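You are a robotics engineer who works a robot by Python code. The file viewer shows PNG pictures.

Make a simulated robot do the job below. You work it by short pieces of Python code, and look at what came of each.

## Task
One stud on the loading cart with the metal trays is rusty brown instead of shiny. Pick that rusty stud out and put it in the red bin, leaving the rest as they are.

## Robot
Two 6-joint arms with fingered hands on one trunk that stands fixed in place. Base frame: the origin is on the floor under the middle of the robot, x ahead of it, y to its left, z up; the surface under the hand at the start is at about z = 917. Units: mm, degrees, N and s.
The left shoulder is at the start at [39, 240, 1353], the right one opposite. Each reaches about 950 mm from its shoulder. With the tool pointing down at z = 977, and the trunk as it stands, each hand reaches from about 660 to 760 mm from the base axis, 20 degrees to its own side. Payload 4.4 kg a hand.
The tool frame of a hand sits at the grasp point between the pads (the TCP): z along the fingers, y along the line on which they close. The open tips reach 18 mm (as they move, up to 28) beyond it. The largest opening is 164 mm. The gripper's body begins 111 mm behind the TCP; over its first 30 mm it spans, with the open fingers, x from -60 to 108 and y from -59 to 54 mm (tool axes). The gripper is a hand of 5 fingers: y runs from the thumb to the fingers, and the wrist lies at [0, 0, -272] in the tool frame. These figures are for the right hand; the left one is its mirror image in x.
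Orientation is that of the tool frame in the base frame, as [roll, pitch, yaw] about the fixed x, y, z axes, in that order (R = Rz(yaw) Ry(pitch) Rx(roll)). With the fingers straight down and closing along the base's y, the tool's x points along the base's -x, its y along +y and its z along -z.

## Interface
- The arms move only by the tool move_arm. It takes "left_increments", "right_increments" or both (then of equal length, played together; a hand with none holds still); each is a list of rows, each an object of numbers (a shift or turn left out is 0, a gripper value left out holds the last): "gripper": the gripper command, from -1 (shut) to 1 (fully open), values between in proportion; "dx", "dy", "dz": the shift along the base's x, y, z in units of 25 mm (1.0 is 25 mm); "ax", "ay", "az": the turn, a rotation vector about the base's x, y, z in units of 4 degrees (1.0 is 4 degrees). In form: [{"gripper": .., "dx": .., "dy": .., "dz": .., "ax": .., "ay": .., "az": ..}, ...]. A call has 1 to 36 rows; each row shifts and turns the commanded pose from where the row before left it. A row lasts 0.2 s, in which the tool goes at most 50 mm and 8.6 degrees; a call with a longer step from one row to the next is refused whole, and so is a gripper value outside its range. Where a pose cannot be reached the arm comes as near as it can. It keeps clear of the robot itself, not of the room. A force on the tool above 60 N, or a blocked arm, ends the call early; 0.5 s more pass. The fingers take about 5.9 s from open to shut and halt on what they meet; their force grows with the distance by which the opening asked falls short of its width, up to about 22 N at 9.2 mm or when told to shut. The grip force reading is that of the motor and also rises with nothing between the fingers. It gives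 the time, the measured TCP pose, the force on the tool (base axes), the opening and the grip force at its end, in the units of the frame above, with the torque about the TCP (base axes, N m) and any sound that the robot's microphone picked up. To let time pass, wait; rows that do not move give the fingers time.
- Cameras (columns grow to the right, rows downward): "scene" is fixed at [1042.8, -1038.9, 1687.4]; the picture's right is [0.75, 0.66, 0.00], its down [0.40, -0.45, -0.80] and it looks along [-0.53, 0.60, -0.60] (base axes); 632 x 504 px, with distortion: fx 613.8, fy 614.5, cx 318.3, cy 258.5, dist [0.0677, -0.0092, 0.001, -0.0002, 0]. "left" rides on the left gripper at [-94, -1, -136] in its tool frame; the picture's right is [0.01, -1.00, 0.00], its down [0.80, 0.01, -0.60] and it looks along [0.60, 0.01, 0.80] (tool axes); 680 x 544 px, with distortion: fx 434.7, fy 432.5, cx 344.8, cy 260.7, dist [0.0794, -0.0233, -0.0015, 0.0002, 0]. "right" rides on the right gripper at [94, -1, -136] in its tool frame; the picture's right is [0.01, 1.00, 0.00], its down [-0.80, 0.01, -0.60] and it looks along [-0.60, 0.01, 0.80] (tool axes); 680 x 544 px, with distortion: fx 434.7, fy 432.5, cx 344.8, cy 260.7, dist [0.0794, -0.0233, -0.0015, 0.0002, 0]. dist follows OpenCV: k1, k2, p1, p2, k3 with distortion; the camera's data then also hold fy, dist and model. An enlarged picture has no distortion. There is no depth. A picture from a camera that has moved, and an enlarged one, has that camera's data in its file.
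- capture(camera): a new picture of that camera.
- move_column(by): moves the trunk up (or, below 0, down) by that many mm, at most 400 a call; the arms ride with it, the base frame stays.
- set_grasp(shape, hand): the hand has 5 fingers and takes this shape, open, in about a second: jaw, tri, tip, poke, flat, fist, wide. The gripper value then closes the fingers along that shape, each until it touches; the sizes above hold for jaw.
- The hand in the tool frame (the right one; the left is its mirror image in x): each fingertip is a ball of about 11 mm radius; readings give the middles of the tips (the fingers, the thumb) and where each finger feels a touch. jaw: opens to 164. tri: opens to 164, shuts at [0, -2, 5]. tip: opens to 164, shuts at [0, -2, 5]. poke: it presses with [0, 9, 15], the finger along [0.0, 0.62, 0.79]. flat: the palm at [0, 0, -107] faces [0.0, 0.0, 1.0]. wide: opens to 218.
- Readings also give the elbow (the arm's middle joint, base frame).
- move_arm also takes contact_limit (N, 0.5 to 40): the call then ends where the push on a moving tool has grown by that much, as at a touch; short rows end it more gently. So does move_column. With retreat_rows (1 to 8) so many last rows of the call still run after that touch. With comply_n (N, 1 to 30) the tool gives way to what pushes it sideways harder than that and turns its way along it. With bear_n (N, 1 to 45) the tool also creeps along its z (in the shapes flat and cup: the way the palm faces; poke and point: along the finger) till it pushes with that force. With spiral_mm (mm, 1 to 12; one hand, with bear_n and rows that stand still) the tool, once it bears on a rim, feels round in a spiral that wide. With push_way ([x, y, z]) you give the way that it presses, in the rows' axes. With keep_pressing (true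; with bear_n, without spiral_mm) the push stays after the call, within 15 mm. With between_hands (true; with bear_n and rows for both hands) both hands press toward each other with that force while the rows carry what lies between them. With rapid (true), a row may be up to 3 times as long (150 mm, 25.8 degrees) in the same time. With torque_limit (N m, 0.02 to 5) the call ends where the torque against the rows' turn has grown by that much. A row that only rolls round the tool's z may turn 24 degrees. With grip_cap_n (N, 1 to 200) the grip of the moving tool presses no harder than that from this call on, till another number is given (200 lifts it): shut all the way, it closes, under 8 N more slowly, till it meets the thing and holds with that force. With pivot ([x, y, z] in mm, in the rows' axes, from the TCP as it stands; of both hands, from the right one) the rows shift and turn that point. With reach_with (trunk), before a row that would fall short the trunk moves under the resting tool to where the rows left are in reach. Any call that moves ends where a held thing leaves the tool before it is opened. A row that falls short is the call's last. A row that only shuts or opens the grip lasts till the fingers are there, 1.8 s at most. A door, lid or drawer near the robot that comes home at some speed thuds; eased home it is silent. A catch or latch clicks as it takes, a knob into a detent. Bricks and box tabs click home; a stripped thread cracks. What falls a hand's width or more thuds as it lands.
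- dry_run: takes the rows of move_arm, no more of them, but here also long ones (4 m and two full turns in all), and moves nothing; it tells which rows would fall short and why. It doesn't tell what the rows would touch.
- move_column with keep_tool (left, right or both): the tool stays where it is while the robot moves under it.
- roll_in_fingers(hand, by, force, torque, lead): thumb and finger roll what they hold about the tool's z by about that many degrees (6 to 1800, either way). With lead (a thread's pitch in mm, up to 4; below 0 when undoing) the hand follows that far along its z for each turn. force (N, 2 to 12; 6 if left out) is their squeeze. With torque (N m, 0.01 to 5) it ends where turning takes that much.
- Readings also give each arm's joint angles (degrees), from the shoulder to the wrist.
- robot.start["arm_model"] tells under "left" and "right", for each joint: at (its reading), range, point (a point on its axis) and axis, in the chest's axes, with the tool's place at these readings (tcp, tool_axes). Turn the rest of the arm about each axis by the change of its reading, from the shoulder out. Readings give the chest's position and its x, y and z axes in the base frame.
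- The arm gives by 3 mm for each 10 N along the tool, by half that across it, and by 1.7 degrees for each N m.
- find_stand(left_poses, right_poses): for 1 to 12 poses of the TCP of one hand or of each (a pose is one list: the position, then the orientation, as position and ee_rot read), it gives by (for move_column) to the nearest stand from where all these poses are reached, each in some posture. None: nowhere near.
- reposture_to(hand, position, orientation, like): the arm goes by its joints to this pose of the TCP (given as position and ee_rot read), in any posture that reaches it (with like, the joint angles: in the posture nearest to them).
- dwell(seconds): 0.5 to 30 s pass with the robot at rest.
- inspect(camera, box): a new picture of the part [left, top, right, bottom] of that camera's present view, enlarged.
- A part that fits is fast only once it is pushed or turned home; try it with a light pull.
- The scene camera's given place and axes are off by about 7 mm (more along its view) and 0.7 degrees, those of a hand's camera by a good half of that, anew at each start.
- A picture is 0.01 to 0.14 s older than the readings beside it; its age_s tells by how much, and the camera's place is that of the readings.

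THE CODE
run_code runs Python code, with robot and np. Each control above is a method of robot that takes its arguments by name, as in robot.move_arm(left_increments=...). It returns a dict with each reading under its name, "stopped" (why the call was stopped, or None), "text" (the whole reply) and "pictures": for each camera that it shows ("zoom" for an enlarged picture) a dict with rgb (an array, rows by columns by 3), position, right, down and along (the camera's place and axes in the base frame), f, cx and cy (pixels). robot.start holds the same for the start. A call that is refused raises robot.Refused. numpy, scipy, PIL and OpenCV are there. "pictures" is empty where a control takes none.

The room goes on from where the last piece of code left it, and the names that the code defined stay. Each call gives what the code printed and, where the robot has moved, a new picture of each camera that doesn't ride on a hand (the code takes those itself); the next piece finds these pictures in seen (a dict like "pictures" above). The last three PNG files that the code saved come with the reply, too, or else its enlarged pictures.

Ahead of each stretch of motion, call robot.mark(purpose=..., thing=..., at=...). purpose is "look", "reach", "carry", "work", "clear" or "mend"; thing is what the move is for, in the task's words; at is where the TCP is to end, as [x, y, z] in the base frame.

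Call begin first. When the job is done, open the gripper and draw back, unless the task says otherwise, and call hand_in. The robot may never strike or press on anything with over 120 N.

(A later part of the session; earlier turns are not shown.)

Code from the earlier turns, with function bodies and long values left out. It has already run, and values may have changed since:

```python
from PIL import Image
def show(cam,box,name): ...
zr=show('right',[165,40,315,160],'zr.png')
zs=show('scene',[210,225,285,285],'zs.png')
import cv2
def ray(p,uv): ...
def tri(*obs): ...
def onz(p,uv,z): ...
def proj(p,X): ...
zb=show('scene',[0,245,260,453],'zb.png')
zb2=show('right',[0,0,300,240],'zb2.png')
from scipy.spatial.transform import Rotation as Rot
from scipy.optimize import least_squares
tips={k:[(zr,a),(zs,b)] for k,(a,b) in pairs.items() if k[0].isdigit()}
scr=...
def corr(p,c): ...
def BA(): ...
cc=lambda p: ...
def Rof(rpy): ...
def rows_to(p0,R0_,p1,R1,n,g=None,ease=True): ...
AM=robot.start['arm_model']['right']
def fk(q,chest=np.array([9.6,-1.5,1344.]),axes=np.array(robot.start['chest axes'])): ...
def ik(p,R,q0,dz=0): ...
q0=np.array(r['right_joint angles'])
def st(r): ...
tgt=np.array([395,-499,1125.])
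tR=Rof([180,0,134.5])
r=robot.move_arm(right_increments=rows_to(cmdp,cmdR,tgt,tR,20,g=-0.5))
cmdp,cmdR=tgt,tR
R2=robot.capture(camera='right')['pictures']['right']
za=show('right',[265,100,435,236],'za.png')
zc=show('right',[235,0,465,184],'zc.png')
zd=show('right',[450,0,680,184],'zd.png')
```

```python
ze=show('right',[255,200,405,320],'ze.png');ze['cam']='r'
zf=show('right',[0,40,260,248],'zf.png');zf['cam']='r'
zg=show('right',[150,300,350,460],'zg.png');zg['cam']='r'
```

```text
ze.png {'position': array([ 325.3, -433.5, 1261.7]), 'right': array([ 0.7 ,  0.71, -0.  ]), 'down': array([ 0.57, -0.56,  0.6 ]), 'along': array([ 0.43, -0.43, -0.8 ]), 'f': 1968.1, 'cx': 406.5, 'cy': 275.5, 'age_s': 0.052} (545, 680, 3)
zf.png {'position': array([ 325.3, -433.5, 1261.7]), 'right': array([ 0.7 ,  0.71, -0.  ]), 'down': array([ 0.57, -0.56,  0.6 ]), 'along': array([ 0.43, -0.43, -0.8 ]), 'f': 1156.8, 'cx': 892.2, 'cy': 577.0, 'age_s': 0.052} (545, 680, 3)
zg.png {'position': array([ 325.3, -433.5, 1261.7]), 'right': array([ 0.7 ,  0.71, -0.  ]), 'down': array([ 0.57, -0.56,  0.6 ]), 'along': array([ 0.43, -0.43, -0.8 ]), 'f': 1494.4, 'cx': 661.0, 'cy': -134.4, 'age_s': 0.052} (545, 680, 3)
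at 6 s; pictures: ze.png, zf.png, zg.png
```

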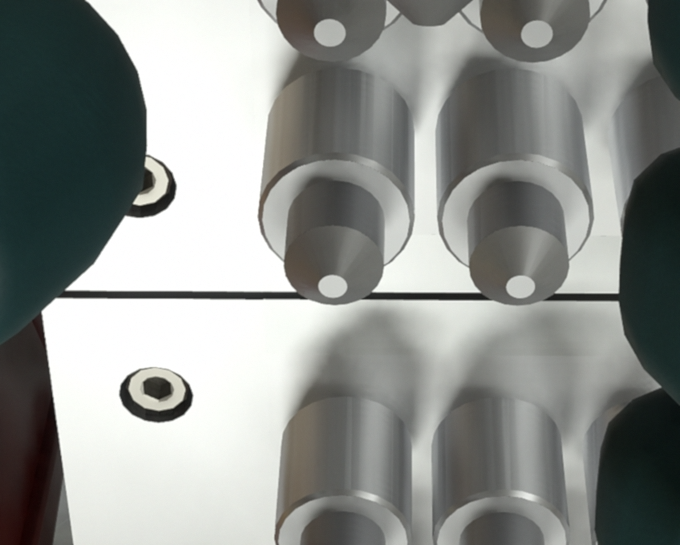

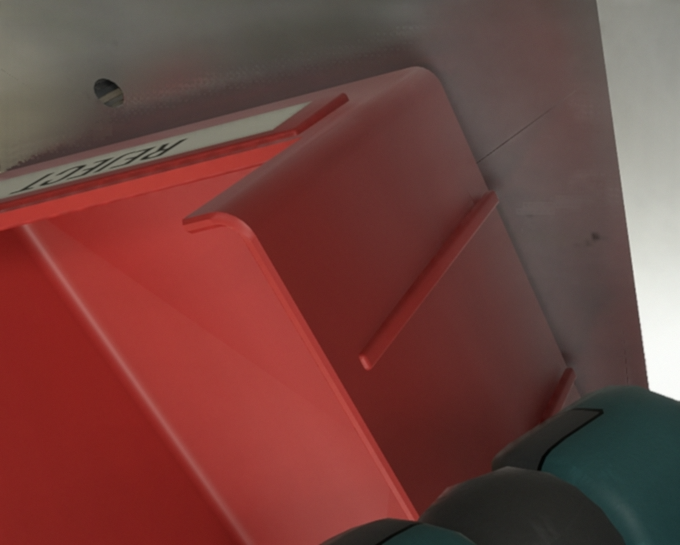

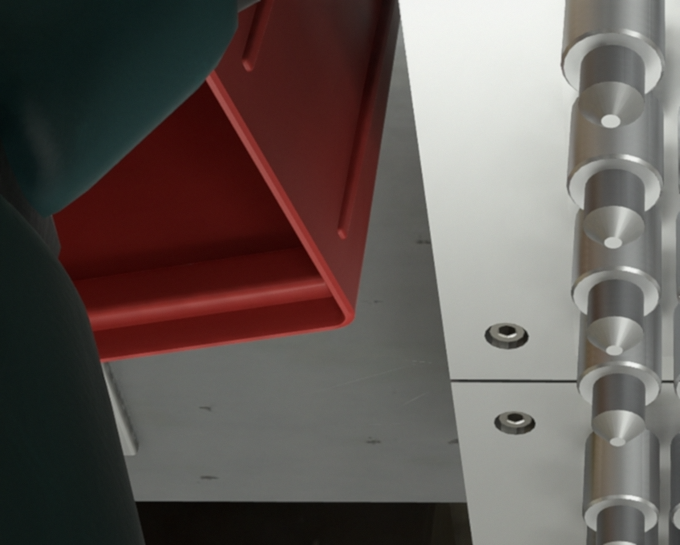

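```python
for p in (za,zc,zd,ze,zf,zg,R2): p['cam']='r2'
for k,p,uv in [('21',za,(236.5,154)),('22',za,(451,154)),('31',za,(251,427)),('32',za,(434,427.5)),('11',zc,(259.5,148)),('12',zc,(439,153.5)),('13',zc,(605,154)),('41',ze,(332.5,286)),('42',ze,(520.5,286.5))]: tips[k].append((p,uv))
scr['s1'].append((zc,(83,26)));scr['s3'].append((ze,(156.5,394)))
scr['s5']=[(zg,(507,336)),(zb,(499.5,371))];scr['s6']=[(zg,(515,423)),(zb,(493,433))]
def BA(extra=None):
    names=list(tips)+list(scr);allo={**tips,**scr}
    x0=np.r_[np.zeros(24),1050,1010,np.concatenate([tri(*allo[k])[0][:2] for k in names])]
    mk=lambda x:{'s':x[:6],'r':x[6:12]+x[12:18],'r2':x[6:12]+x[18:24],'h':x[6:12]}
    def res(x):
        C=mk(x);r=[x[:6]/[4,4,7,.4,.4,.4],x[6:12]/[2.3,2.3,4,.25,.25,.25],x[12:24]/([.4]*3+[.08]*3+[.4]*3+[.08]*3)]
        for i,k in enumerate(names):
            X=np.r_[x[26+2*i:28+2*i],x[24] if k in tips else x[25]]
            for p,uv in allo[k]: r.append((proj(corr(p,C[p['cam']]),X)-uv)/0.8)
        if extra: r.append(extra(C))
        return np.concatenate(r)
    s=least_squares(res,x0);x=s.x
    sd=np.sqrt(np.diag(np.linalg.inv(s.jac.T@s.jac)))
    print('rms',np.sqrt(np.mean(s.fun[24:]**2)),'\n',x[:28],'\n',sd[:28])
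    return mk(x),{k:np.r_[x[26+2*i:28+2*i],x[24] if k in tips else x[25]] for i,k in enumerate(names)}
CC,P=BA()
for k in ['11','12','13','21','22','31','32','41','1_15','s1','s2']:print(k,P[k])
print('tip',tri((cc(zr),(135,522)),(cc(zs),(289,283)),(cc(za),(340,420))))
print('end',tri((cc(zr),(535,56)),(cc(zs),(321,120))))
print('bin corner',tri((cc(zb2),(22,507)),(cc(zb),(446,276)),(cc(zg),(351,322))))
def tipsw(r): return np.array(r['right_position'])+Rof(r['right_ee_rot']).apply(np.array(r['right_fingertips']))
def ball(im,p,X,rad=11,col=(255,255,0)):
    v=X-p['position'];d=np.linalg.norm(v);v/=d;a=np.cross(v,[0,0,1.]);a/=np.linalg.norm(a);b=np.cross(v,a)
    c=X-v*rad*rad/d;rr=rad*np.sqrt(1-(rad/d)**2)
    for t in np.linspace(0,2*np.pi,60):
        u=proj(p,c+rr*(a*np.cos(t)+b*np.sin(t)));cv2.circle(im,(int(round(u[0])),int(round(u[1]))),1,col,-1)
zi=robot.inspect(camera='right',box=[170,60,530,348])['pictures']['zoom'];zi['cam']='r2'
zj=robot.inspect(camera='scene',box=[190,185,300,273])['pictures']['zoom'];zj['cam']='s'
for p,n in ((zi,'zi.png'),(zj,'zj.png')):
    im=(255*(p['rgb']/255.)**0.7).astype(np.uint8)
    for X in tipsw(r): ball(im,cc(p),X)
    Image.fromarray(im).resize((im.shape[1]*3//2,im.shape[0]*3//2)).save(n)
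```

```text
rms 0.6484458798467913 
 [  -3.03    1.     18.42   -0.25    0.08   -0.29    1.73    2.5     0.21
   -0.57    0.17   -0.02    0.04    0.25   -0.36   -0.14   -0.     -0.01
    0.02   -0.17    0.37    0.09    0.02    0.01 1053.15 1014.57  353.18
 -472.33] 
 [2.8  2.61 4.25 0.06 0.13 0.11 0.98 1.67 2.17 0.09 0.13 0.14 0.39 0.38
 0.38 0.07 0.07 0.07 0.39 0.38 0.38 0.07 0.07 0.07 2.8  2.87 0.97 0.85]
11 [ 353.18 -472.33 1053.15]
12 [ 372.52 -453.85 1053.15]
13 [ 390.04 -436.21 1053.15]
21 [ 380.93 -500.72 1053.15]
22 [ 399.67 -481.7  1053.15]
31 [ 409.55 -527.63 1053.15]
32 [ 427.14 -509.73 1053.15]
41 [ 437.27 -555.69 1053.15]
1_15 [ 607.53 -219.23 1053.15]
s1 [ 323.93 -486.84 1014.57]
s2 [ 422.24 -585.34 1014.57]
tip (array([ 410.9 , -511.99, 1067.41]), [0.5, 0.1, 0.5])
end (array([ 341.31, -441.12, 1035.7 ]), [0.2, 0.2])
bin corner (array([ 494.4 , -703.22, 1043.18]), [0.7, 0.5, 0.8])
at 6 s; pictures: zi.png, zj.png
```

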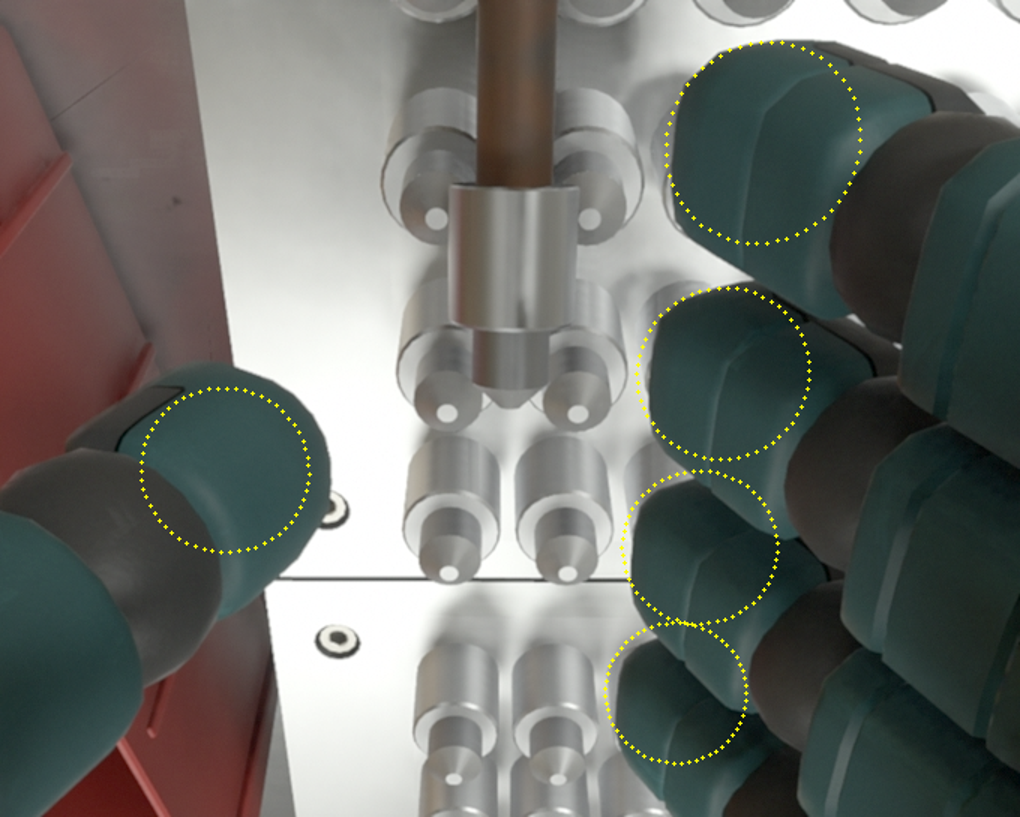

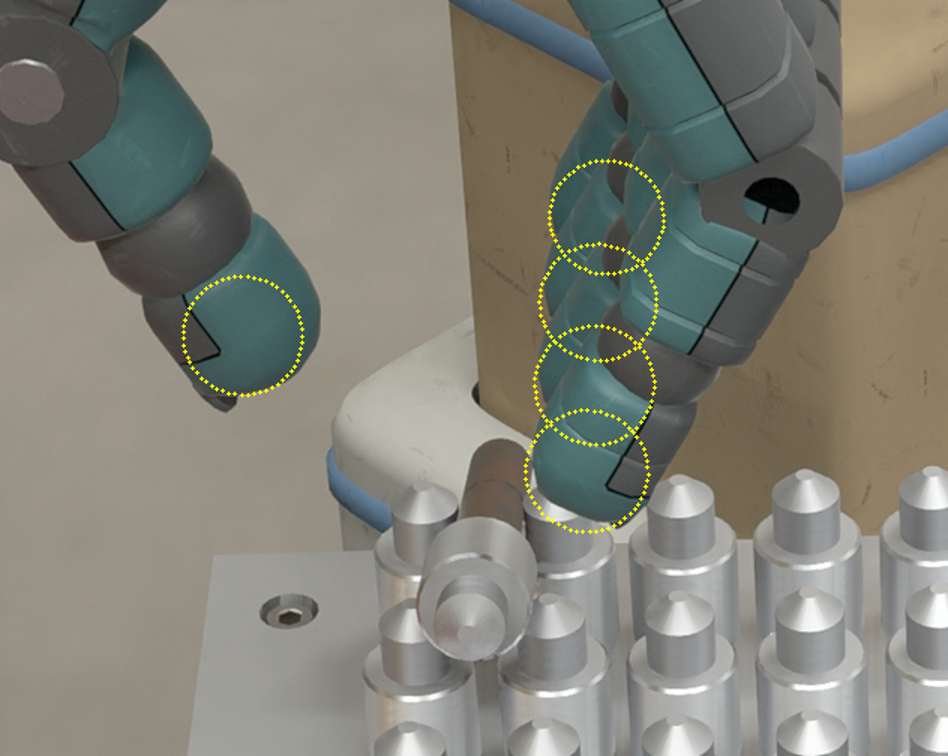

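```python
r2=r;TW=tipsw(r2)
def extra(C):
    return np.r_[(proj(corr(zi,C['r2']),TW[4])-np.array([228,467])/1.5)/3,(proj(corr(zj,C['s']),TW[4])-np.array([248,323])/1.5)/2.5,(proj(corr(zj,C['s']),TW[3])-np.array([590,463])/1.5)/3]
CC,P=BA(extra)
T,e=tri((cc(zr),(135,522)),(cc(zs),(289,283)),(cc(za),(340,420)));E,e2=tri((cc(zr),(535,56)),(cc(zs),(321,120)))
print(T,e,E,e2)
ax=(T-E)/np.linalg.norm(T-E);print('len',np.linalg.norm(T-E),'tilt',np.degrees(np.arcsin(ax[2])),'az',np.degrees(np.arctan2(ax[1],ax[0])))
def onaxis(p,uv):
    o,d=ray(cc(p),uv);s=np.linalg.lstsq(np.c_[ax,-d],o-E,rcond=None)[0];X=E+ax*s[0];return s[0],X,np.linalg.norm(X-o-d*s[1])
O=(P['21']+P['22'])/2;es=np.r_[ax[:2],0]/np.linalg.norm(ax[:2]);et=np.array([-es[1],es[0],0]);L=lambda X:np.array([(X-O)@es,(X-O)@et,X[2]-O[2]])
for n,p,uv in [('rearL',za,(254,107)),('rearR',za,(437,107)),('frontL',za,(252,300)),('frontR',za,(431,300)),('noseL',za,(287,385)),('noseR',za,(393,385)),('shL',zc,(307,112)),('shR',zc,(391,112)),('rearL',zr,(222,313)),('rearR',zr,(326,401)),('frontL',zr,(135,414)),('frontR',zr,(236,503))]:
    s,X,d=onaxis(p,uv);print(n,round(s,1),L(X),round(d,1))
for k in ['11','12','13','21','22','23','31','32','33']:print(k,L(P[k]))
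print('O',O,es,et)
print('bin corner',tri((cc(zb2),(22,507)),(cc(zb),(446,276)),(cc(zg),(351,322))))
print('bin far right top',tri((cc(zf),(236,220)),(cc(zb),(400,42))))
print('floor far left',tri((cc(zf),(26,230)),(cc(zb),(420,176))))
```

```text
rms 0.6487664296957535 
 [  -4.26    2.93   17.62   -0.24    0.12   -0.26    1.02    2.46    1.41
   -0.55    0.14    0.03   -0.1     0.09   -0.55   -0.13   -0.02   -0.01
    0.13   -0.02    0.57    0.08    0.03    0.01 1051.83 1013.22  353.47
 -473.41] 
 [2.33 1.23 3.57 0.06 0.13 0.1  0.66 0.69 0.93 0.08 0.12 0.14 0.37 0.36
 0.36 0.06 0.07 0.07 0.36 0.35 0.36 0.06 0.07 0.07 0.6  0.68 0.47 0.45]
[ 411.22 -513.18 1066.09] [0.5, 0.1, 0.5] [ 341.63 -442.16 1034.35] [0.2, 0.2]
len 104.37634152665733 tilt 17.70301728508441 az -45.58075923030285
rearL 66.4 [-6.86  0.14  2.73] 11.2
rearR 66.1 [-7.19  0.14  2.62] 11.0
frontL 89.6 [15.22  0.14  9.78] 11.4
frontR 89.2 [14.87  0.14  9.66] 11.1
noseL 100.4 [25.48  0.14 13.05] 6.9
noseR 100.1 [25.26  0.14 12.98] 6.7
shL 28.7 [-42.83   0.14  -8.75] 6.5
shR 28.5 [-42.99   0.14  -8.8 ] 6.3
rearL 66.6 [-6.71  0.14  2.77] 10.7
rearR 65.9 [-7.39  0.14  2.56] 10.8
frontL 89.4 [15.02  0.14  9.71] 10.9
frontR 89.7 [15.32  0.14  9.81] 10.5
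11 [-39.53 -13.27   0.  ]
12 [-39.15  13.5    0.  ]
13 [-39.47  38.39   0.  ]
21 [  0.23 -13.36   0.  ]
22 [-0.23 13.36  0.  ]
23 [-0.01 38.92  0.  ]
31 [ 39.52 -11.8    0.  ]
32 [39.08 13.33  0.  ]
33 [39.42 38.85  0.  ]
O [ 390.62 -492.35 1051.83] [ 0.7  -0.71  0.  ] [0.71 0.7  0.  ]
bin corner (array([ 494.59, -704.65, 1041.86]), [0.7, 0.5, 0.8])
bin far right top (array([ 296.2 , -584.97, 1040.04]), [0.9, 0.9])
floor far left (array([ 294.62, -628.18,  977.88]), [47.0, 47.0])
at 6 s; pictures: none, as the robot has not moved
```

```python
G=O+6*es+np.array([0,0,16.8]);GR=Rot.from_rotvec(es*np.radians(3))*Rof([180,0,134.4])
print(G,GR.as_euler('xyz',degrees=True))
cur=lambda r:(np.array(r['right_position']),Rof(r['right_ee_rot']))
robot.mark(purpose='reach',thing='rusty stud',at=G.tolist())
r=robot.move_arm(right_increments=rows_to(*cur(r),G,GR,10),contact_limit=4);st(r)
print(L(cur(r)[0]));print([L(X) for X in tipsw(r)])
zk=show('right',[200,90,500,330],'zk.png');zk['cam']='h'
zl=show('scene',[195,205,305,293],'zl.png');zl['cam']='s'
for k in ['11','12','21','22','31','32']:print(k,proj(cc(zk),P[k]))
```

```text
[ 394.81 -496.64 1068.63] [177.   -0.  134.4]
stopped None
t 9.1
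right_position [393.6, -496.0, 1070.3]
right_ee_rot [176.8, -0.5, 134.2]
right_force [-0.4, -0.1, -0.2]
right_wrist_torque [0.04, 0.0, -0.01]
right_width 41.1
right_gripper_force 0.1
right_fingertips [[43.4, 31.6, 6.4], [13.5, 30.7, 6.5], [-14.5, 30.8, 6.5], [-42.7, 30.2, 6.2], [-0.1, -34.9, 3.4]]
right_joint angles [-32.4, 134.5, 0.0, 107.9, -49.6, 44.3, 139.5]
  | right_elbow: [125.5, -507.6, 1554.6]
  | right joints allow a turn about the tool's z of: [30.0, -310.0]
  | trunk travel left (down, up): [-597.0, 145.0]
  | chest position: [9.6, -3.4, 1345.4]
[ 4.69 -0.42 18.47]
[array([-38.62,  31.65,  14.23]), array([-8.73, 30.65, 13.82]), array([19.27, 30.64, 13.58]), array([47.47, 29.92, 13.6 ]), array([  4.61, -35.08,  13.13])]
zk.png {'position': array([ 321.5, -435.8, 1207.1]), 'right': array([0.71, 0.7 , 0.06]), 'down': array([ 0.54, -0.59,  0.59]), 'along': array([ 0.45, -0.39, -0.8 ]), 'f': 992.2, 'cx': 328.4, 'cy': 386.4, 'age_s': 0.042} (545, 680, 3)
zl.png {'position': array([ 1042.8, -1038.9,  1687.4]), 'right': array([0.75, 0.66, 0.  ]), 'down': array([ 0.4 , -0.45, -0.8 ]), 'along': array([-0.53,  0.6 , -0.6 ]), 'f': 3522.3, 'cx': 706.7, 'cy': 306.3, 'age_s': 0.036} (504, 632, 3)
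11 [237.56  16.97]
12 [411.46  17.9 ]
21 [247.51 246.53]
22 [397.79 241.19]
31 [263.25 418.99]
32 [387.75 413.61]
at 9 s; pictures: scene, zk.png, zl.png
```

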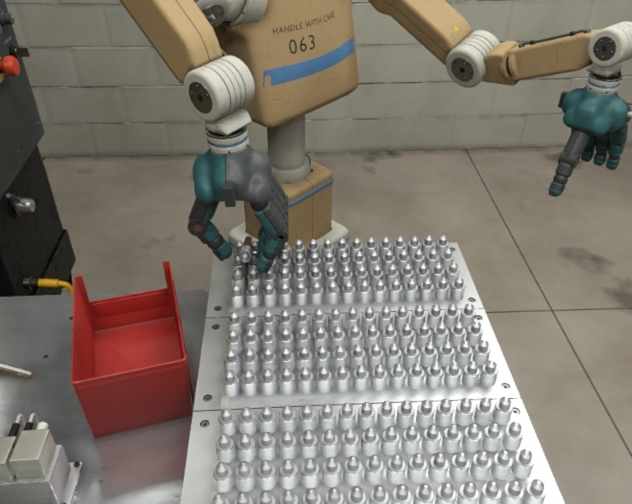

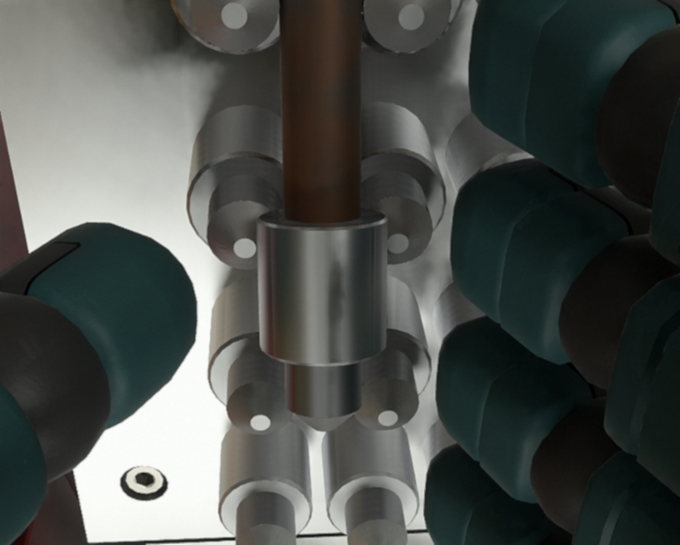

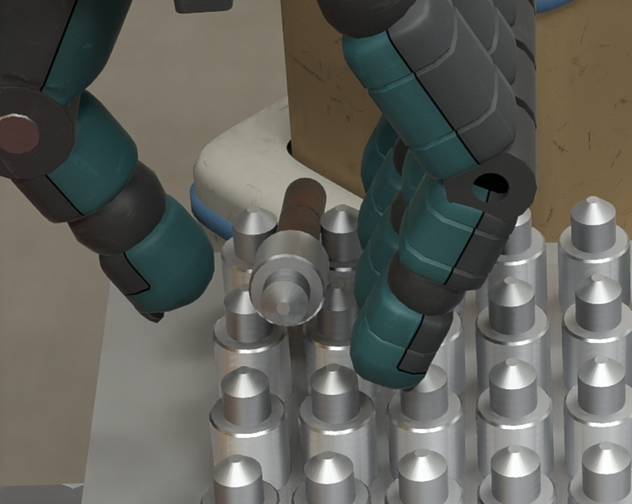

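```python
obs={'11':(234,15),'12':(411,16),'21':(245,248),'22':(398,243.5),'31':(260,423),'32':(388,418),'s2':(144,483)}
def f(d): return np.r_[d/([1.5]*3+[.2]*3),np.concatenate([(proj(corr(zk,CC['h']+d),P[k])-uv)/.8 for k,uv in obs.items()])]
s=least_squares(f,np.zeros(6));zk2=corr(zk,CC['h']+s.x);print(s.x,s.fun[6:],'cam shift',L(zk2['position'])-L(cc(zk)['position']))
for p,n in ((zk2,'zi.png'),(cc(zl),'zj.png')):
    im=(255*(p['rgb']/255.)**0.7).astype(np.uint8)
    for X,rad in zip(tipsw(r),[11]*4+[14]): ball(im,p,X,rad)
    Image.fromarray(im).resize((im.shape[1]*3//2,im.shape[0]*3//2)).save(n)
zk3=show('right',[200,90,500,330],'zk.png')
```

```text
[ 0.16 -0.61  2.77  0.03  0.04 -0.02] [ 0.38 -0.11  0.48  0.02 -0.41  0.58 -0.82 -0.49  1.02  0.23 -1.16 -0.31
  0.55  0.08] cam shift [ 1.16  0.31 -2.58]
zk.png {'position': array([ 321.5, -435.8, 1207.1]), 'right': array([0.71, 0.7 , 0.06]), 'down': array([ 0.54, -0.59,  0.59]), 'along': array([ 0.45, -0.39, -0.8 ]), 'f': 992.2, 'cx': 328.4, 'cy': 386.4, 'age_s': 0.042} (545, 680, 3)
at 9 s; pictures: zi.png, zj.png, zk.png
```

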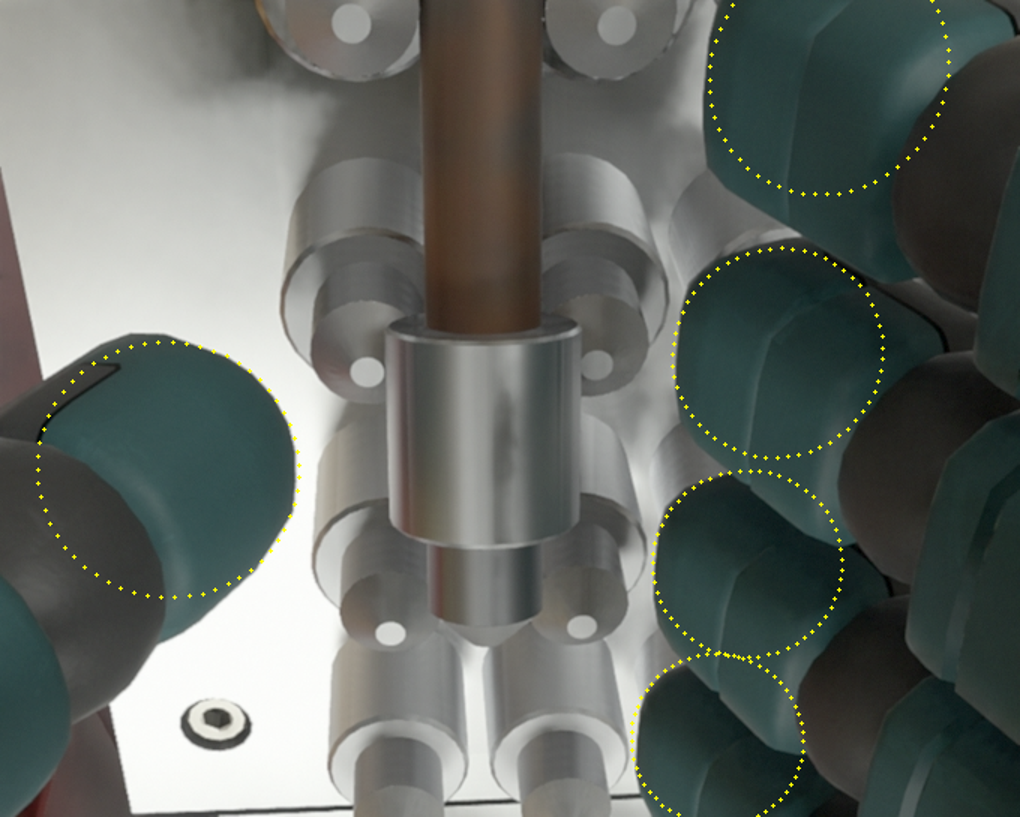

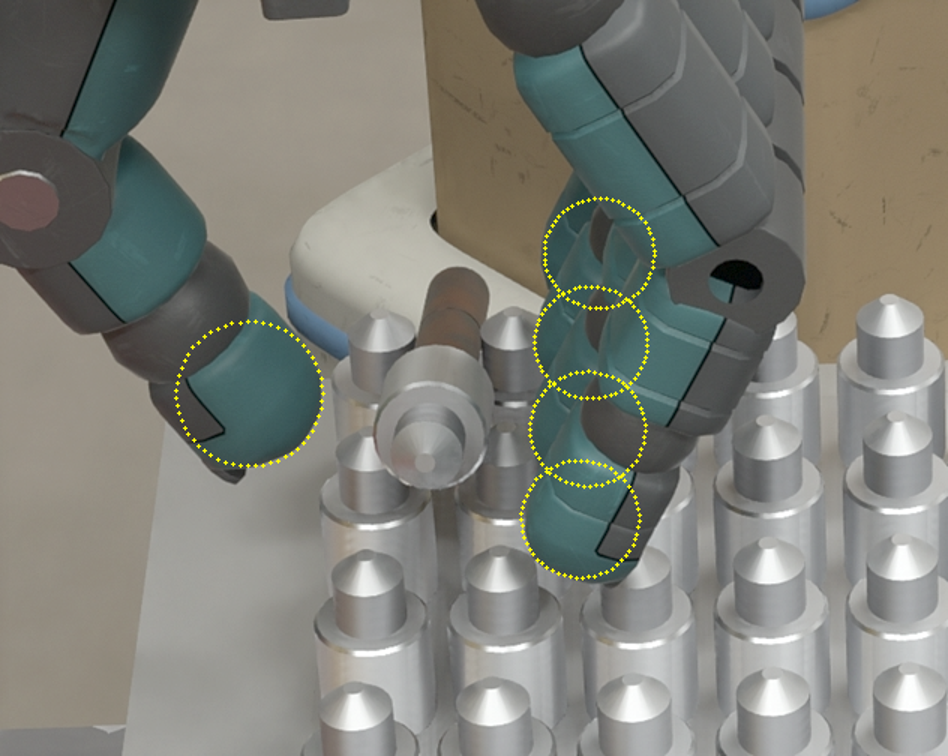

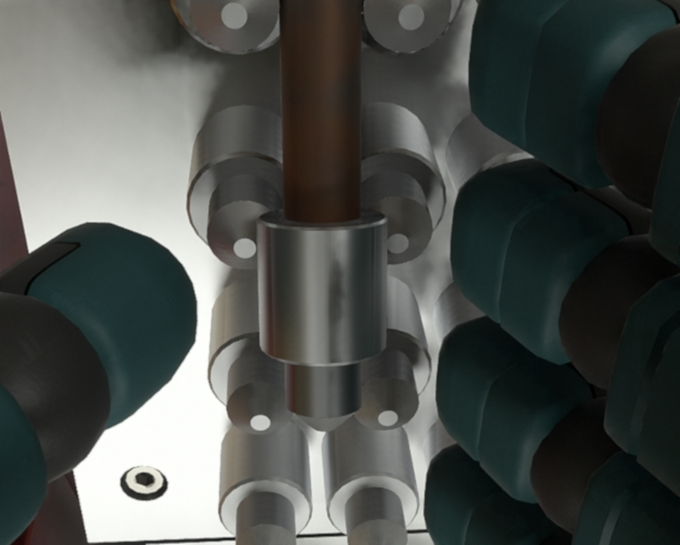

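```python
d=(1.3*es+0.3*et+np.array([0,0,-1.5]))/25
g=-0.855
robot.mark(purpose='reach',thing='rusty stud',at=G.tolist())
r=robot.move_arm(right_increments=[dict(dx=float(d[0]),dy=float(d[1]),dz=float(d[2]),gripper=g),dict(gripper=g),dict(gripper=g)]);st(r)
print(L(cur(r)[0]));print([L(X) for X in tipsw(r)])
zk=show('right',[200,60,500,300],'zk.png');zk['cam']='h'
zl=show('scene',[195,205,305,293],'zl.png');zl['cam']='s'
```

```text
stopped None
t 10.2
right_position [393.7, -496.3, 1067.4]
right_ee_rot [176.7, -0.3, 134.1]
right_force [-0.9, -0.6, -0.4]
right_wrist_torque [0.02, -0.03, 0.0]
right_width 16.9
right_gripper_force 11.6
right_fingertips [[42.5, 20.2, 7.3], [14.0, 20.4, 6.8], [-14.4, 19.9, 6.9], [-43.1, 19.8, 7.9], [0.3, -22.3, 2.8]]
right_joint angles [-33.1, 135.0, 0.0, 107.7, -48.9, 43.6, 139.0]
  | right_mean force: [-0.27, 0.0, -0.23]
  | right_touch: [-, -, [-9.5, 11.5, 8.6], -, [-0.9, -9.7, 7.5]]
  | right_elbow: [124.4, -504.0, 1556.0]
  | right joints allow a turn about the tool's z of: [30.0, -310.0]
  | trunk travel left (down, up): [-597.0, 145.0]
  | chest position: [9.6, -3.4, 1345.5]
[ 4.98 -0.56 15.57]
[array([-37.44,  20.27,   9.67]), array([-8.94, 20.28, 10.03]), array([19.46, 19.63,  9.76]), array([48.15, 19.42,  8.6 ]), array([  4.53, -22.66,  11.5 ])]
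zk.png {'position': array([ 322.5, -434.4, 1203.9]), 'right': array([0.71, 0.71, 0.06]), 'down': array([ 0.54, -0.59,  0.59]), 'along': array([ 0.45, -0.39, -0.8 ]), 'f': 994.4, 'cx': 328.4, 'cy': 454.2, 'age_s': 0.031} (545, 680, 3)
zl.png {'position': array([ 1042.8, -1038.9,  1687.4]), 'right': array([0.75, 0.66, 0.  ]), 'down': array([ 0.4 , -0.45, -0.8 ]), 'along': array([-0.53,  0.6 , -0.6 ]), 'f': 3522.3, 'cx': 706.7, 'cy': 306.3, 'age_s': 0.024} (504, 632, 3)
at 10 s; pictures: scene, zk.png, zl.png
```

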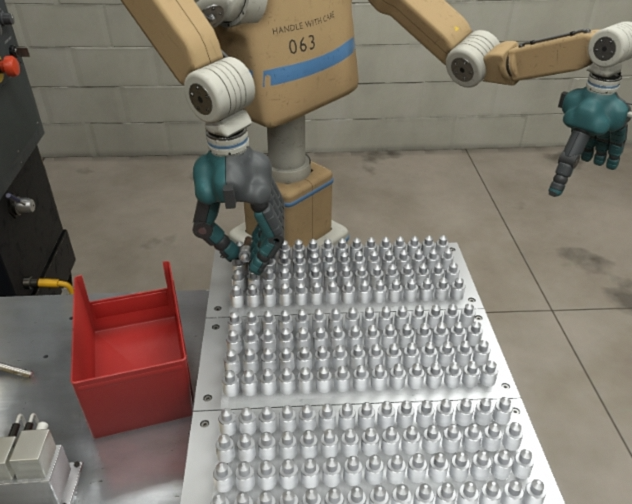

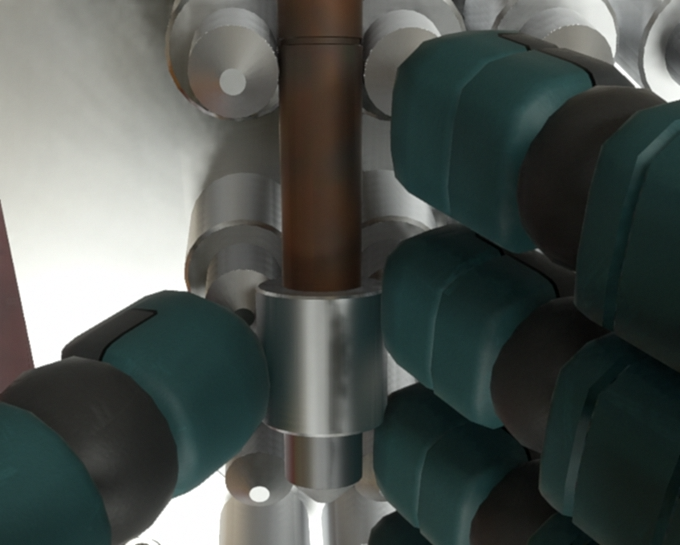

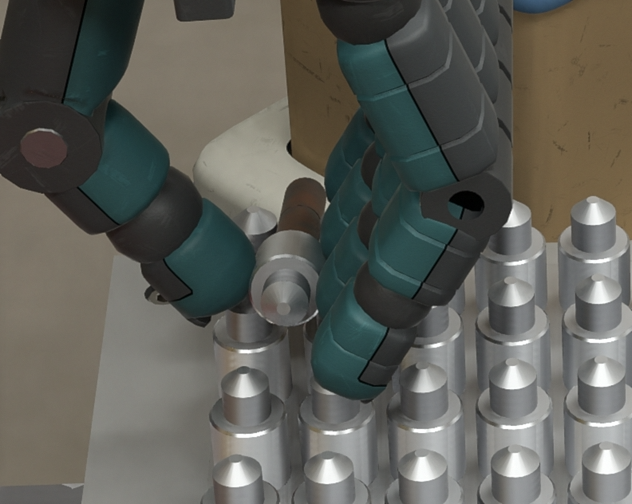

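```python
g=-0.93
r=robot.move_arm(right_increments=[dict(gripper=g),dict(gripper=g)]);st(r)
print(L(cur(r)[0]));print([L(X) for X in tipsw(r)])
zk=show('right',[200,60,500,300],'zk.png');zk['cam']='h'
```

```text
stopped None
t 11.0
right_position [393.8, -496.6, 1067.2]
right_ee_rot [176.8, -0.4, 134.2]
right_force [0.8, 0.5, -0.6]
right_wrist_torque [0.02, 0.04, -0.05]
right_width 17.5
right_gripper_force 22.3
right_fingertips [[42.8, 19.1, 5.7], [13.9, 18.7, 5.6], [-13.6, 19.7, 5.3], [-42.7, 19.5, 5.7], [-0.3, -18.6, 2.4]]
right_joint angles [-33.0, 134.9, 0.0, 107.7, -49.0, 43.6, 139.0]
  | right_mean force: [-0.18, 0.23, -0.23]
  | right_touch: [-, [13.4, 10.9, 10.4], [-10.1, 12.5, 8.1], -, [-1.0, -8.4, 5.9]]
  | right_elbow: [125.3, -507.0, 1557.8]
  | right joints allow a turn about the tool's z of: [30.0, -310.0]
  | trunk travel left (down, up): [-597.0, 145.0]
  | chest position: [9.7, -3.2, 1345.4]
[ 5.26 -0.7  15.37]
[array([-37.5 ,  18.86,  11.05]), array([-8.6 , 18.34, 10.92]), array([18.91, 19.22, 11.09]), array([48.  , 18.93, 10.47]), array([  5.47, -19.13,  11.94])]
zk.png {'position': array([ 322.6, -434.8, 1203.7]), 'right': array([0.71, 0.7 , 0.06]), 'down': array([ 0.54, -0.59,  0.59]), 'along': array([ 0.45, -0.39, -0.8 ]), 'f': 994.4, 'cx': 328.4, 'cy': 454.2, 'age_s': 0.048} (545, 680, 3)
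at 11 s; pictures: scene, zk.png
```

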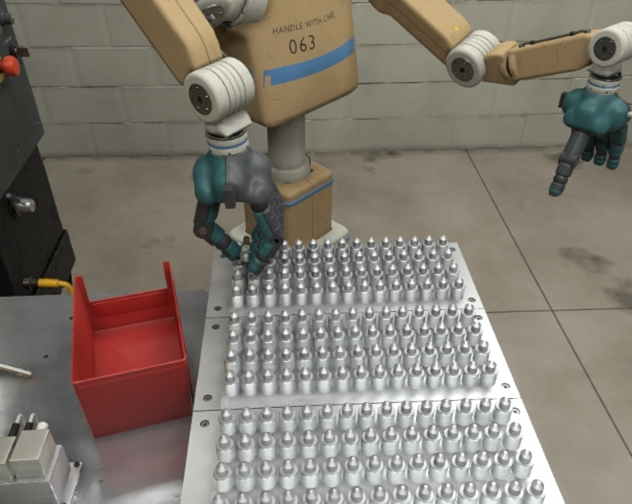

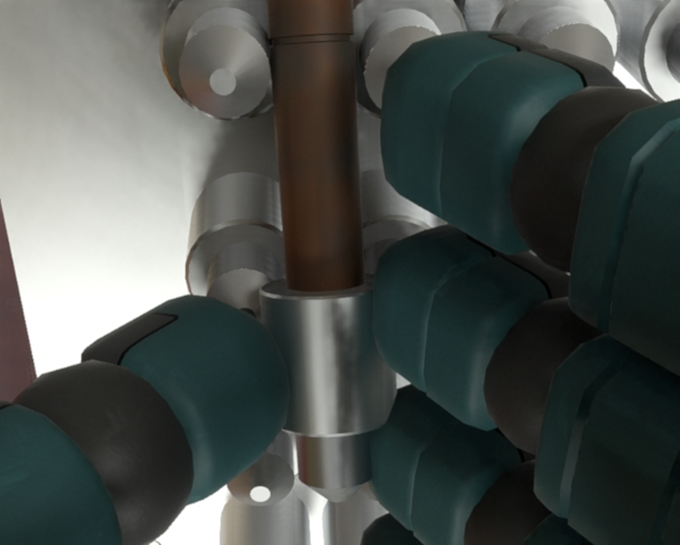

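```python
p,Rc=cur(r);up=p+[0,0,62]
robot.mark(purpose='carry',thing='rusty stud',at=up.tolist())
r=robot.move_arm(right_increments=rows_to(p,Rc,up,Rc,9));st(r)
zk=show('right',[160,0,560,320],'zk.png');zk['cam']='h'
zl=show('scene',[185,185,315,289],'zl.png');zl['cam']='s'
zb3=show('scene',[30,250,270,442],'zb3.png');zb3['cam']='s'
```

```text
stopped None
t 13.7
right_position [396.3, -496.3, 1130.2]
right_ee_rot [176.7, -0.3, 134.2]
right_force [0.3, 0.8, -1.6]
right_wrist_torque [-0.03, -0.04, -0.01]
right_width 15.5
right_gripper_force 22.2
right_fingertips [[42.7, 17.6, 6.4], [13.5, 16.8, 5.7], [-13.7, 16.8, 5.5], [-43.3, 16.9, 5.9], [-0.2, -17.5, 1.8]]
right_joint angles [-17.0, 125.4, 0.0, 107.8, -57.7, 60.9, 145.7]
  | right_touch: [-, [10.3, 8.9, 10.8], [-10.4, 10.6, 7.1], -, [-0.7, -8.6, 6.1]]
  | right_elbow: [80.7, -536.9, 1537.7]
  | right joints allow a turn about the tool's z of: [30.0, -310.0]
  | trunk travel left (down, up): [-597.0, 145.0]
  | chest position: [9.5, -3.7, 1345.4]
zk.png {'position': array([ 323.2, -435.1, 1266.6]), 'right': array([0.71, 0.71, 0.05]), 'down': array([ 0.54, -0.59,  0.59]), 'along': array([ 0.45, -0.39, -0.8 ]), 'f': 751.0, 'cx': 314.9, 'cy': 441.4, 'age_s': 0.048} (545, 680, 3)
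zl.png {'position': array([ 1042.8, -1038.9,  1687.4]), 'right': array([0.75, 0.66, 0.  ]), 'down': array([ 0.4 , -0.45, -0.8 ]), 'along': array([-0.53,  0.6 , -0.6 ]), 'f': 2980.4, 'cx': 646.4, 'cy': 356.2, 'age_s': 0.041} (504, 632, 3)
zb3.png {'position': array([ 1042.8, -1038.9,  1687.4]), 'right': array([0.75, 0.66, 0.  ]), 'down': array([ 0.4 , -0.45, -0.8 ]), 'along': array([-0.53,  0.6 , -0.6 ]), 'f': 1625.4, 'cx': 755.7, 'cy': 22.3, 'age_s': 0.041} (504, 632, 3)
at 14 s; pictures: scene, zk.png, zl.png, zb3.png
```

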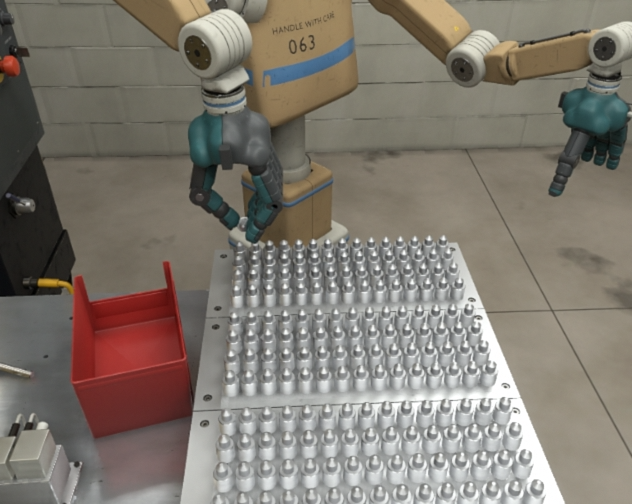

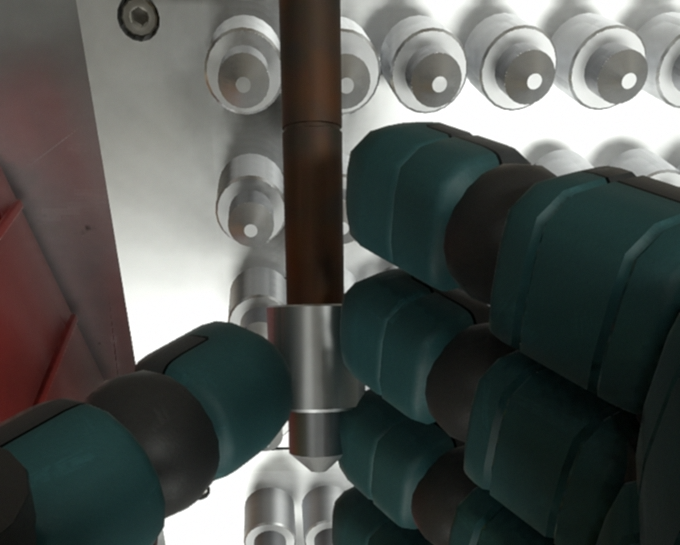

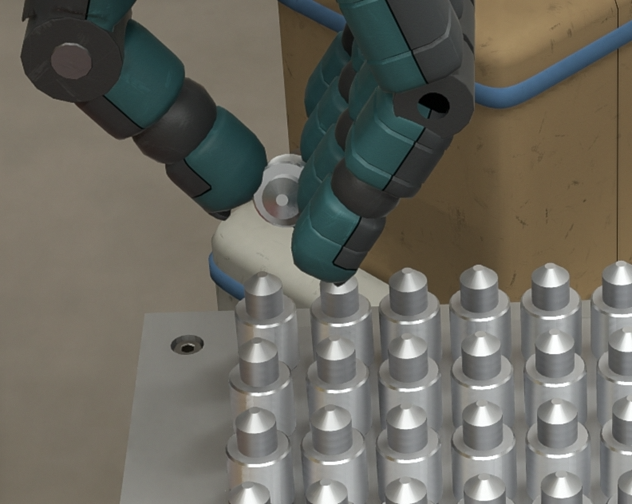

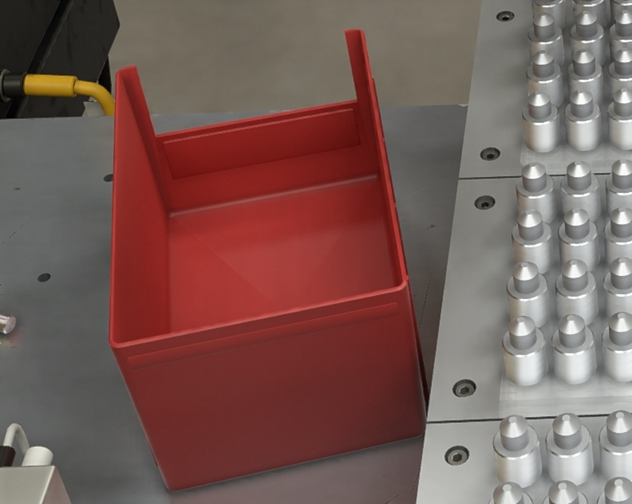

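```python
p,Rc=cur(r)
def ontool(pic,uv,axis,val,p=None,Rc=None):
    if p is None:p,Rc=cur(r)
    o,d=ray(cc(pic),uv);o=Rc.inv().apply(o-p);d=Rc.inv().apply(d);return o+d*(val-o[axis])/d[axis]
print('thumb joint',ontool(zl,(69,61),0,-13),ontool(zl,(20,50),0,-8))
print('finger joint',ontool(zl,(435,103),0,-55),ontool(zl,(473,95),0,-52))
R3=robot.capture(camera='right')['pictures']['right'];R3['cam']='h';Image.fromarray(R3['rgb']).save('right.png')
print('thumb joint (w41)',ontool(R2,(65,305),0,13,*cur(r2)))
Tt,e=tri((cc(zl),(282,200)),(cc(zk),(319,471)));print('stud tip tool',Rc.inv().apply(Tt-p),e)
o,d=ray(cc(zk),(312,126));ss=np.linspace(100,250,1500);X=o+ss[:,None]*d;i=np.where(np.diff(np.sign(np.linalg.norm(X-Tt,axis=1)-75.8)))[0]
for j in i: print('groove',Rc.inv().apply(X[j]-p),np.degrees(np.arcsin((Tt-X[j])[2]/75.8)),'width px',12.9*zk['f']/((X[j]-o)@zk['along']))
B={k:onz(cc(zb3),uv,1041.3) for k,uv in {'nr_in':(403,283),'nl_in':(116,342),'nr':(409,288),'nl':(110,348),'r_mid':(383,165),'l_mid':(114,200),'r_far':(364,45),'l_far':(118,85)}.items()}
for k,v in B.items():print(k,v)
for z in (917,921,925):print(z,[onz(cc(zb3),uv,z) for uv in [(169,217),(377,178),(168,491),(423,435)]])
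print('base far right',onz(cc(zf),(432,69),917),onz(cc(zf),(432,69),922))
print('table hole',tri((cc(zf),(108,92)),(cc(zb3),(109,178))))
print('table speck',tri((cc(zf),(596,237)),(cc(zb2),(314,91))))
zh=show('scene',[160,120,330,256],'zh.png');zh['cam']='s'
```

```text
thumb joint [-13.   -60.08 -51.8 ] [ -8.   -75.8  -54.04]
finger joint [-55.    56.54 -53.58] [-52.    68.14 -53.62]
thumb joint (w41) [ 13.   -69.49 -54.4 ]
stud tip tool [-21.15   1.32   1.05] [0.2, 0.2]
groove [53.26 -1.04 15.31] 10.625138716061743 width px 66.68338465493562
groove [50.79 -1.05 24.8 ] 18.032978789236807 width px 62.7616172837512
nr_in [ 492.13 -703.93 1041.3 ]
nl_in [ 415.96 -827.68 1041.3 ]
nr [ 497.36 -704.09 1041.3 ]
nl [ 417.29 -831.87 1041.3 ]
r_mid [ 409.86 -652.95 1041.3 ]
l_mid [ 321.08 -772.07 1041.3 ]
r_far [ 311.02 -590.76 1041.3 ]
l_far [ 231.6  -715.84 1041.3 ]
917 [array([ 223.36, -705.35,  917.  ]), array([ 295.34, -589.41,  917.  ]), array([ 414.58, -826.84,  917.  ]), array([ 489.83, -707.33,  917.  ])]
921 [array([ 227.63, -707.08,  921.  ]), array([ 299.22, -591.75,  921.  ]), array([ 417.84, -827.93,  921.  ]), array([ 492.69, -709.05,  921.  ])]
925 [array([ 231.9, -708.8,  925. ]), array([ 303.11, -594.09,  925.  ]), array([ 421.09, -829.01,  925.  ]), array([ 495.55, -710.77,  925.  ])]
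base far right [ 297.98 -586.89  917.  ] [ 298.42 -584.69  922.  ]
table hole (array([ 203.35, -696.48,  911.41]), [39.8, 39.8])
table speck (array([ 359.65, -593.79,  917.4 ]), [0.2, 0.2])
zh.png {'position': array([ 1042.8, -1038.9,  1687.4]), 'right': array([0.75, 0.66, 0.  ]), 'down': array([ 0.4 , -0.45, -0.8 ]), 'along': array([-0.53,  0.6 , -0.6 ]), 'f': 2286.0, 'cx': 587.5, 'cy': 513.6, 'age_s': 0.041} (504, 632, 3)
at 14 s; pictures: right.png, zh.png
```

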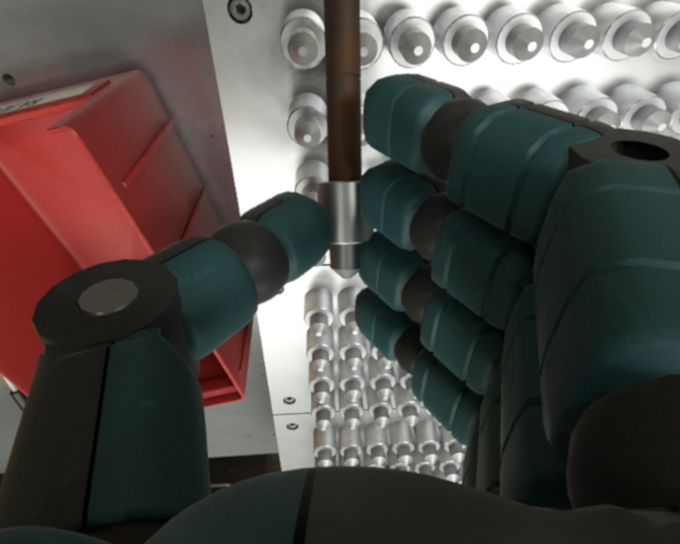

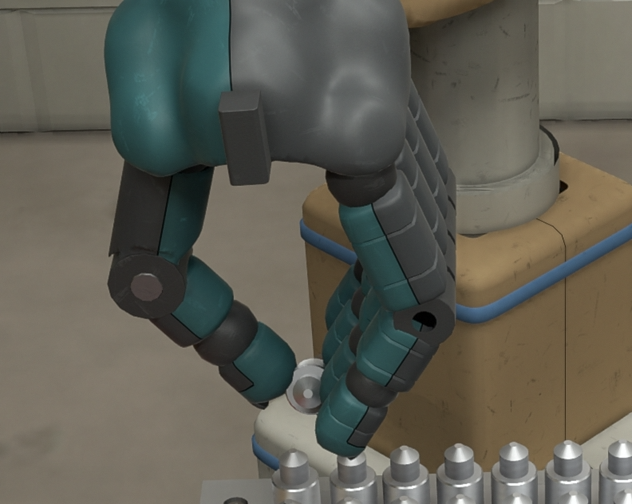

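```python
zm=show('scene',[0,0,200,160],'zm.png');zm['cam']='s'
zn=show('scene',[0,140,220,316],'zn.png');zn['cam']='s'
zo=show('left',[480,60,680,330],'zo.png')
```

```text
zm.png {'position': array([ 1042.8, -1038.9,  1687.4]), 'right': array([0.75, 0.66, 0.  ]), 'down': array([ 0.4 , -0.45, -0.8 ]), 'along': array([-0.53,  0.6 , -0.6 ]), 'f': 1956.2, 'cx': 999.9, 'cy': 812.6, 'age_s': 0.041} (504, 632, 3)
zn.png {'position': array([ 1042.8, -1038.9,  1687.4]), 'right': array([0.75, 0.66, 0.  ]), 'down': array([ 0.4 , -0.45, -0.8 ]), 'along': array([-0.53,  0.6 , -0.6 ]), 'f': 1766.9, 'cx': 907.2, 'cy': 339.4, 'age_s': 0.041} (504, 632, 3)
zo.png {'position': array([ 748.1,  240. , 1138.4]), 'right': array([-0.01, -1.  ,  0.  ]), 'down': array([-0.8 ,  0.01,  0.6 ]), 'along': array([-0.6 ,  0.01, -0.8 ]), 'f': 890.7, 'cx': -31.9, 'cy': 403.5, 'age_s': 0.051} (545, 680, 3)
at 14 s; pictures: zm.png, zn.png, zo.png
```

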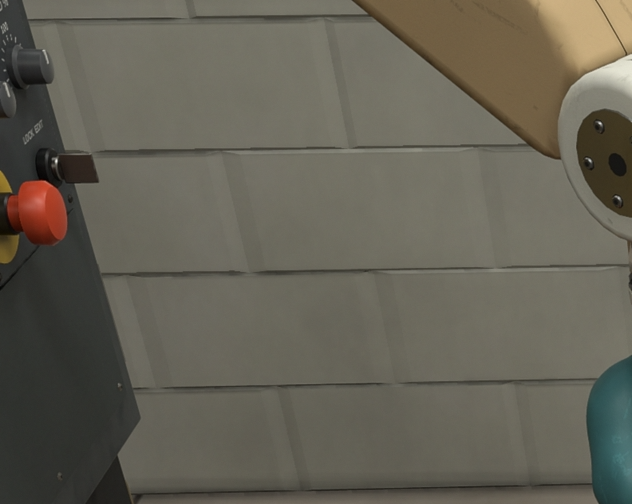

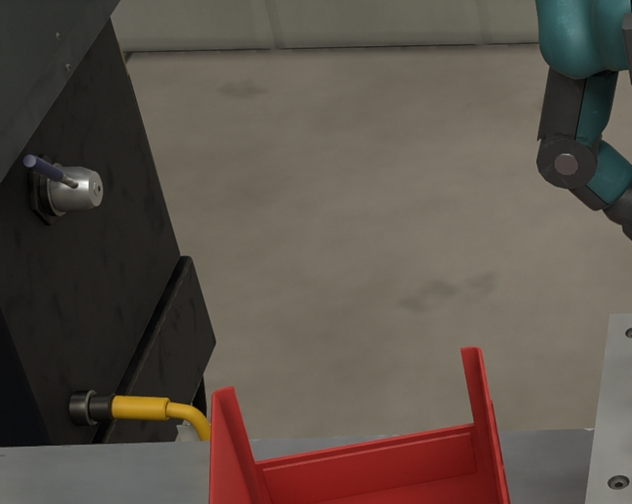

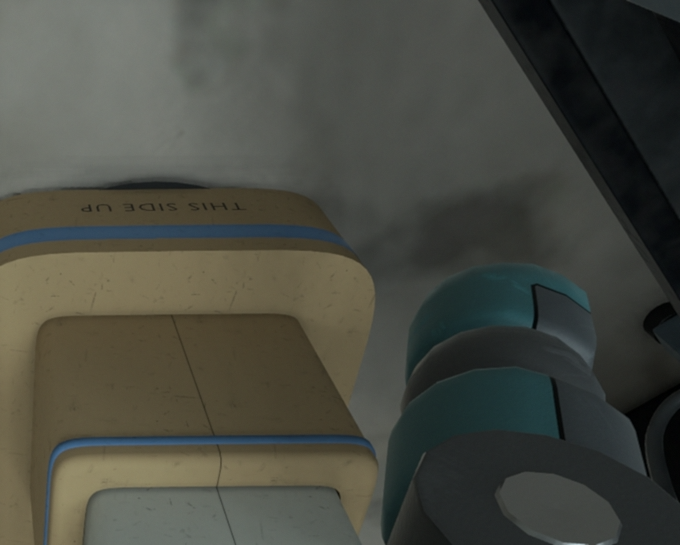

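```python
nb=np.array([0.527,0.85,0]);ub=np.array([0.85,-0.527,0])
p,Rc=cur(r);Bp=-422*nb+675*ub+[0,0,1105];BR=Rof([180,0,78.5])
def curve(ctrl,Ra,Rb,n,g=None):
    t=np.linspace(0,1,n+1);s=3*t**2-2*t**3;c=[np.array(x,float) for x in ctrl]
    pts=[(1-u)**3*c[0]+3*u*(1-u)**2*c[1]+3*u*u*(1-u)*c[2]+u**3*c[3] for u in s]
    rv=(Rb*Ra.inv()).as_rotvec(degrees=True)/4;out=[]
    for i in range(n):
        d=(pts[i+1]-pts[i])/25;a=rv*(s[i+1]-s[i])
        row=dict(zip(['dx','dy','dz','ax','ay','az'],map(float,np.r_[d,a])))
        if g is not None: row['gripper']=g
        out.append(row)
    return out,np.array(pts)
rows,pts=curve([p,p+[-15,-70,18],Bp+[3,15,52],Bp],Rc,BR,16);print(pts)
print(robot.dry_run(right_increments=rows)['text'])
q=np.array(r['right_joint angles'])
for i in range(0,17,2):
    t=i/16;q,e,el=ik(pts[i],Rof([180,0,134.2+(78.5-134.2)*(3*t*t-2*t**3)]),q);print(q,el)
```

```text
[[ 396.3  -496.3  1130.2 ]
 [ 395.79 -498.68 1130.8 ]
 [ 394.3  -505.66 1132.47]
 [ 391.87 -517.15 1134.91]
 [ 388.53 -533.04 1137.77]
 [ 384.38 -552.93 1140.6 ]
 [ 379.61 -575.96 1142.89]
 [ 374.48 -600.85 1144.13]
 [ 369.33 -625.99 1143.85]
 [ 364.49 -649.69 1141.75]
 [ 360.26 -670.45 1137.73]
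 [ 356.86 -687.19 1132.01]
 [ 354.38 -699.43 1125.12]
 [ 352.77 -707.4  1117.88]
 [ 351.87 -711.85 1111.37]
 [ 351.47 -713.88 1106.73]
 [ 351.36 -714.42 1105.  ]]
right hand would fall short: row 5, 6, 7, 8, 9, 11 (row 5: the arm can't take that pose from this posture; short by 17.0 mm and 3.0 degrees; another posture of the arm reaches the last pose; with reach_with the robot looks for a place from which the rows are in reach)
right fingertips at the last pose, as now bent (base frame): [[375.0, -676.0, 1099.0], [369.0, -704.0, 1099.0], [364.0, -731.0, 1099.0], [358.0, -760.0, 1099.0], [332.0, -711.0, 1103.0]]
[-25.87 136.87   0.   104.85 -47.39  54.44 139.64] [ 117.75 -492.27 1574.99]
[-24.8  134.67   0.   104.04 -49.28  56.4  142.01] [ 110.38 -501.17 1568.25]
[-21.55 128.33  -0.   101.42 -54.53  62.22 147.78] [  90.49 -524.91 1546.02]
[-15.06 117.88   0.    96.68 -63.24  72.26 155.05] [  63.88 -557.35 1501.04]
[-11.04 110.67  -0.    89.12 -68.82  79.85 159.52] [  52.73 -574.56 1464.01]
[-14.87 110.71   0.    81.91 -66.97  78.71 161.7 ] [  52.33 -575.07 1462.31]
[ -6.98 101.79   0.    77.4  -76.88  85.81 168.37] [  46.18 -589.1  1413.92]
[ -4.6   98.07   0.    75.24 -80.96  87.56 173.13] [  46.64 -592.72 1392.39]
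[ -4.11  96.9   -0.    74.82 -82.2   87.77 175.22] [  46.78 -593.59 1385.47]
at 14 s; pictures: scene
```

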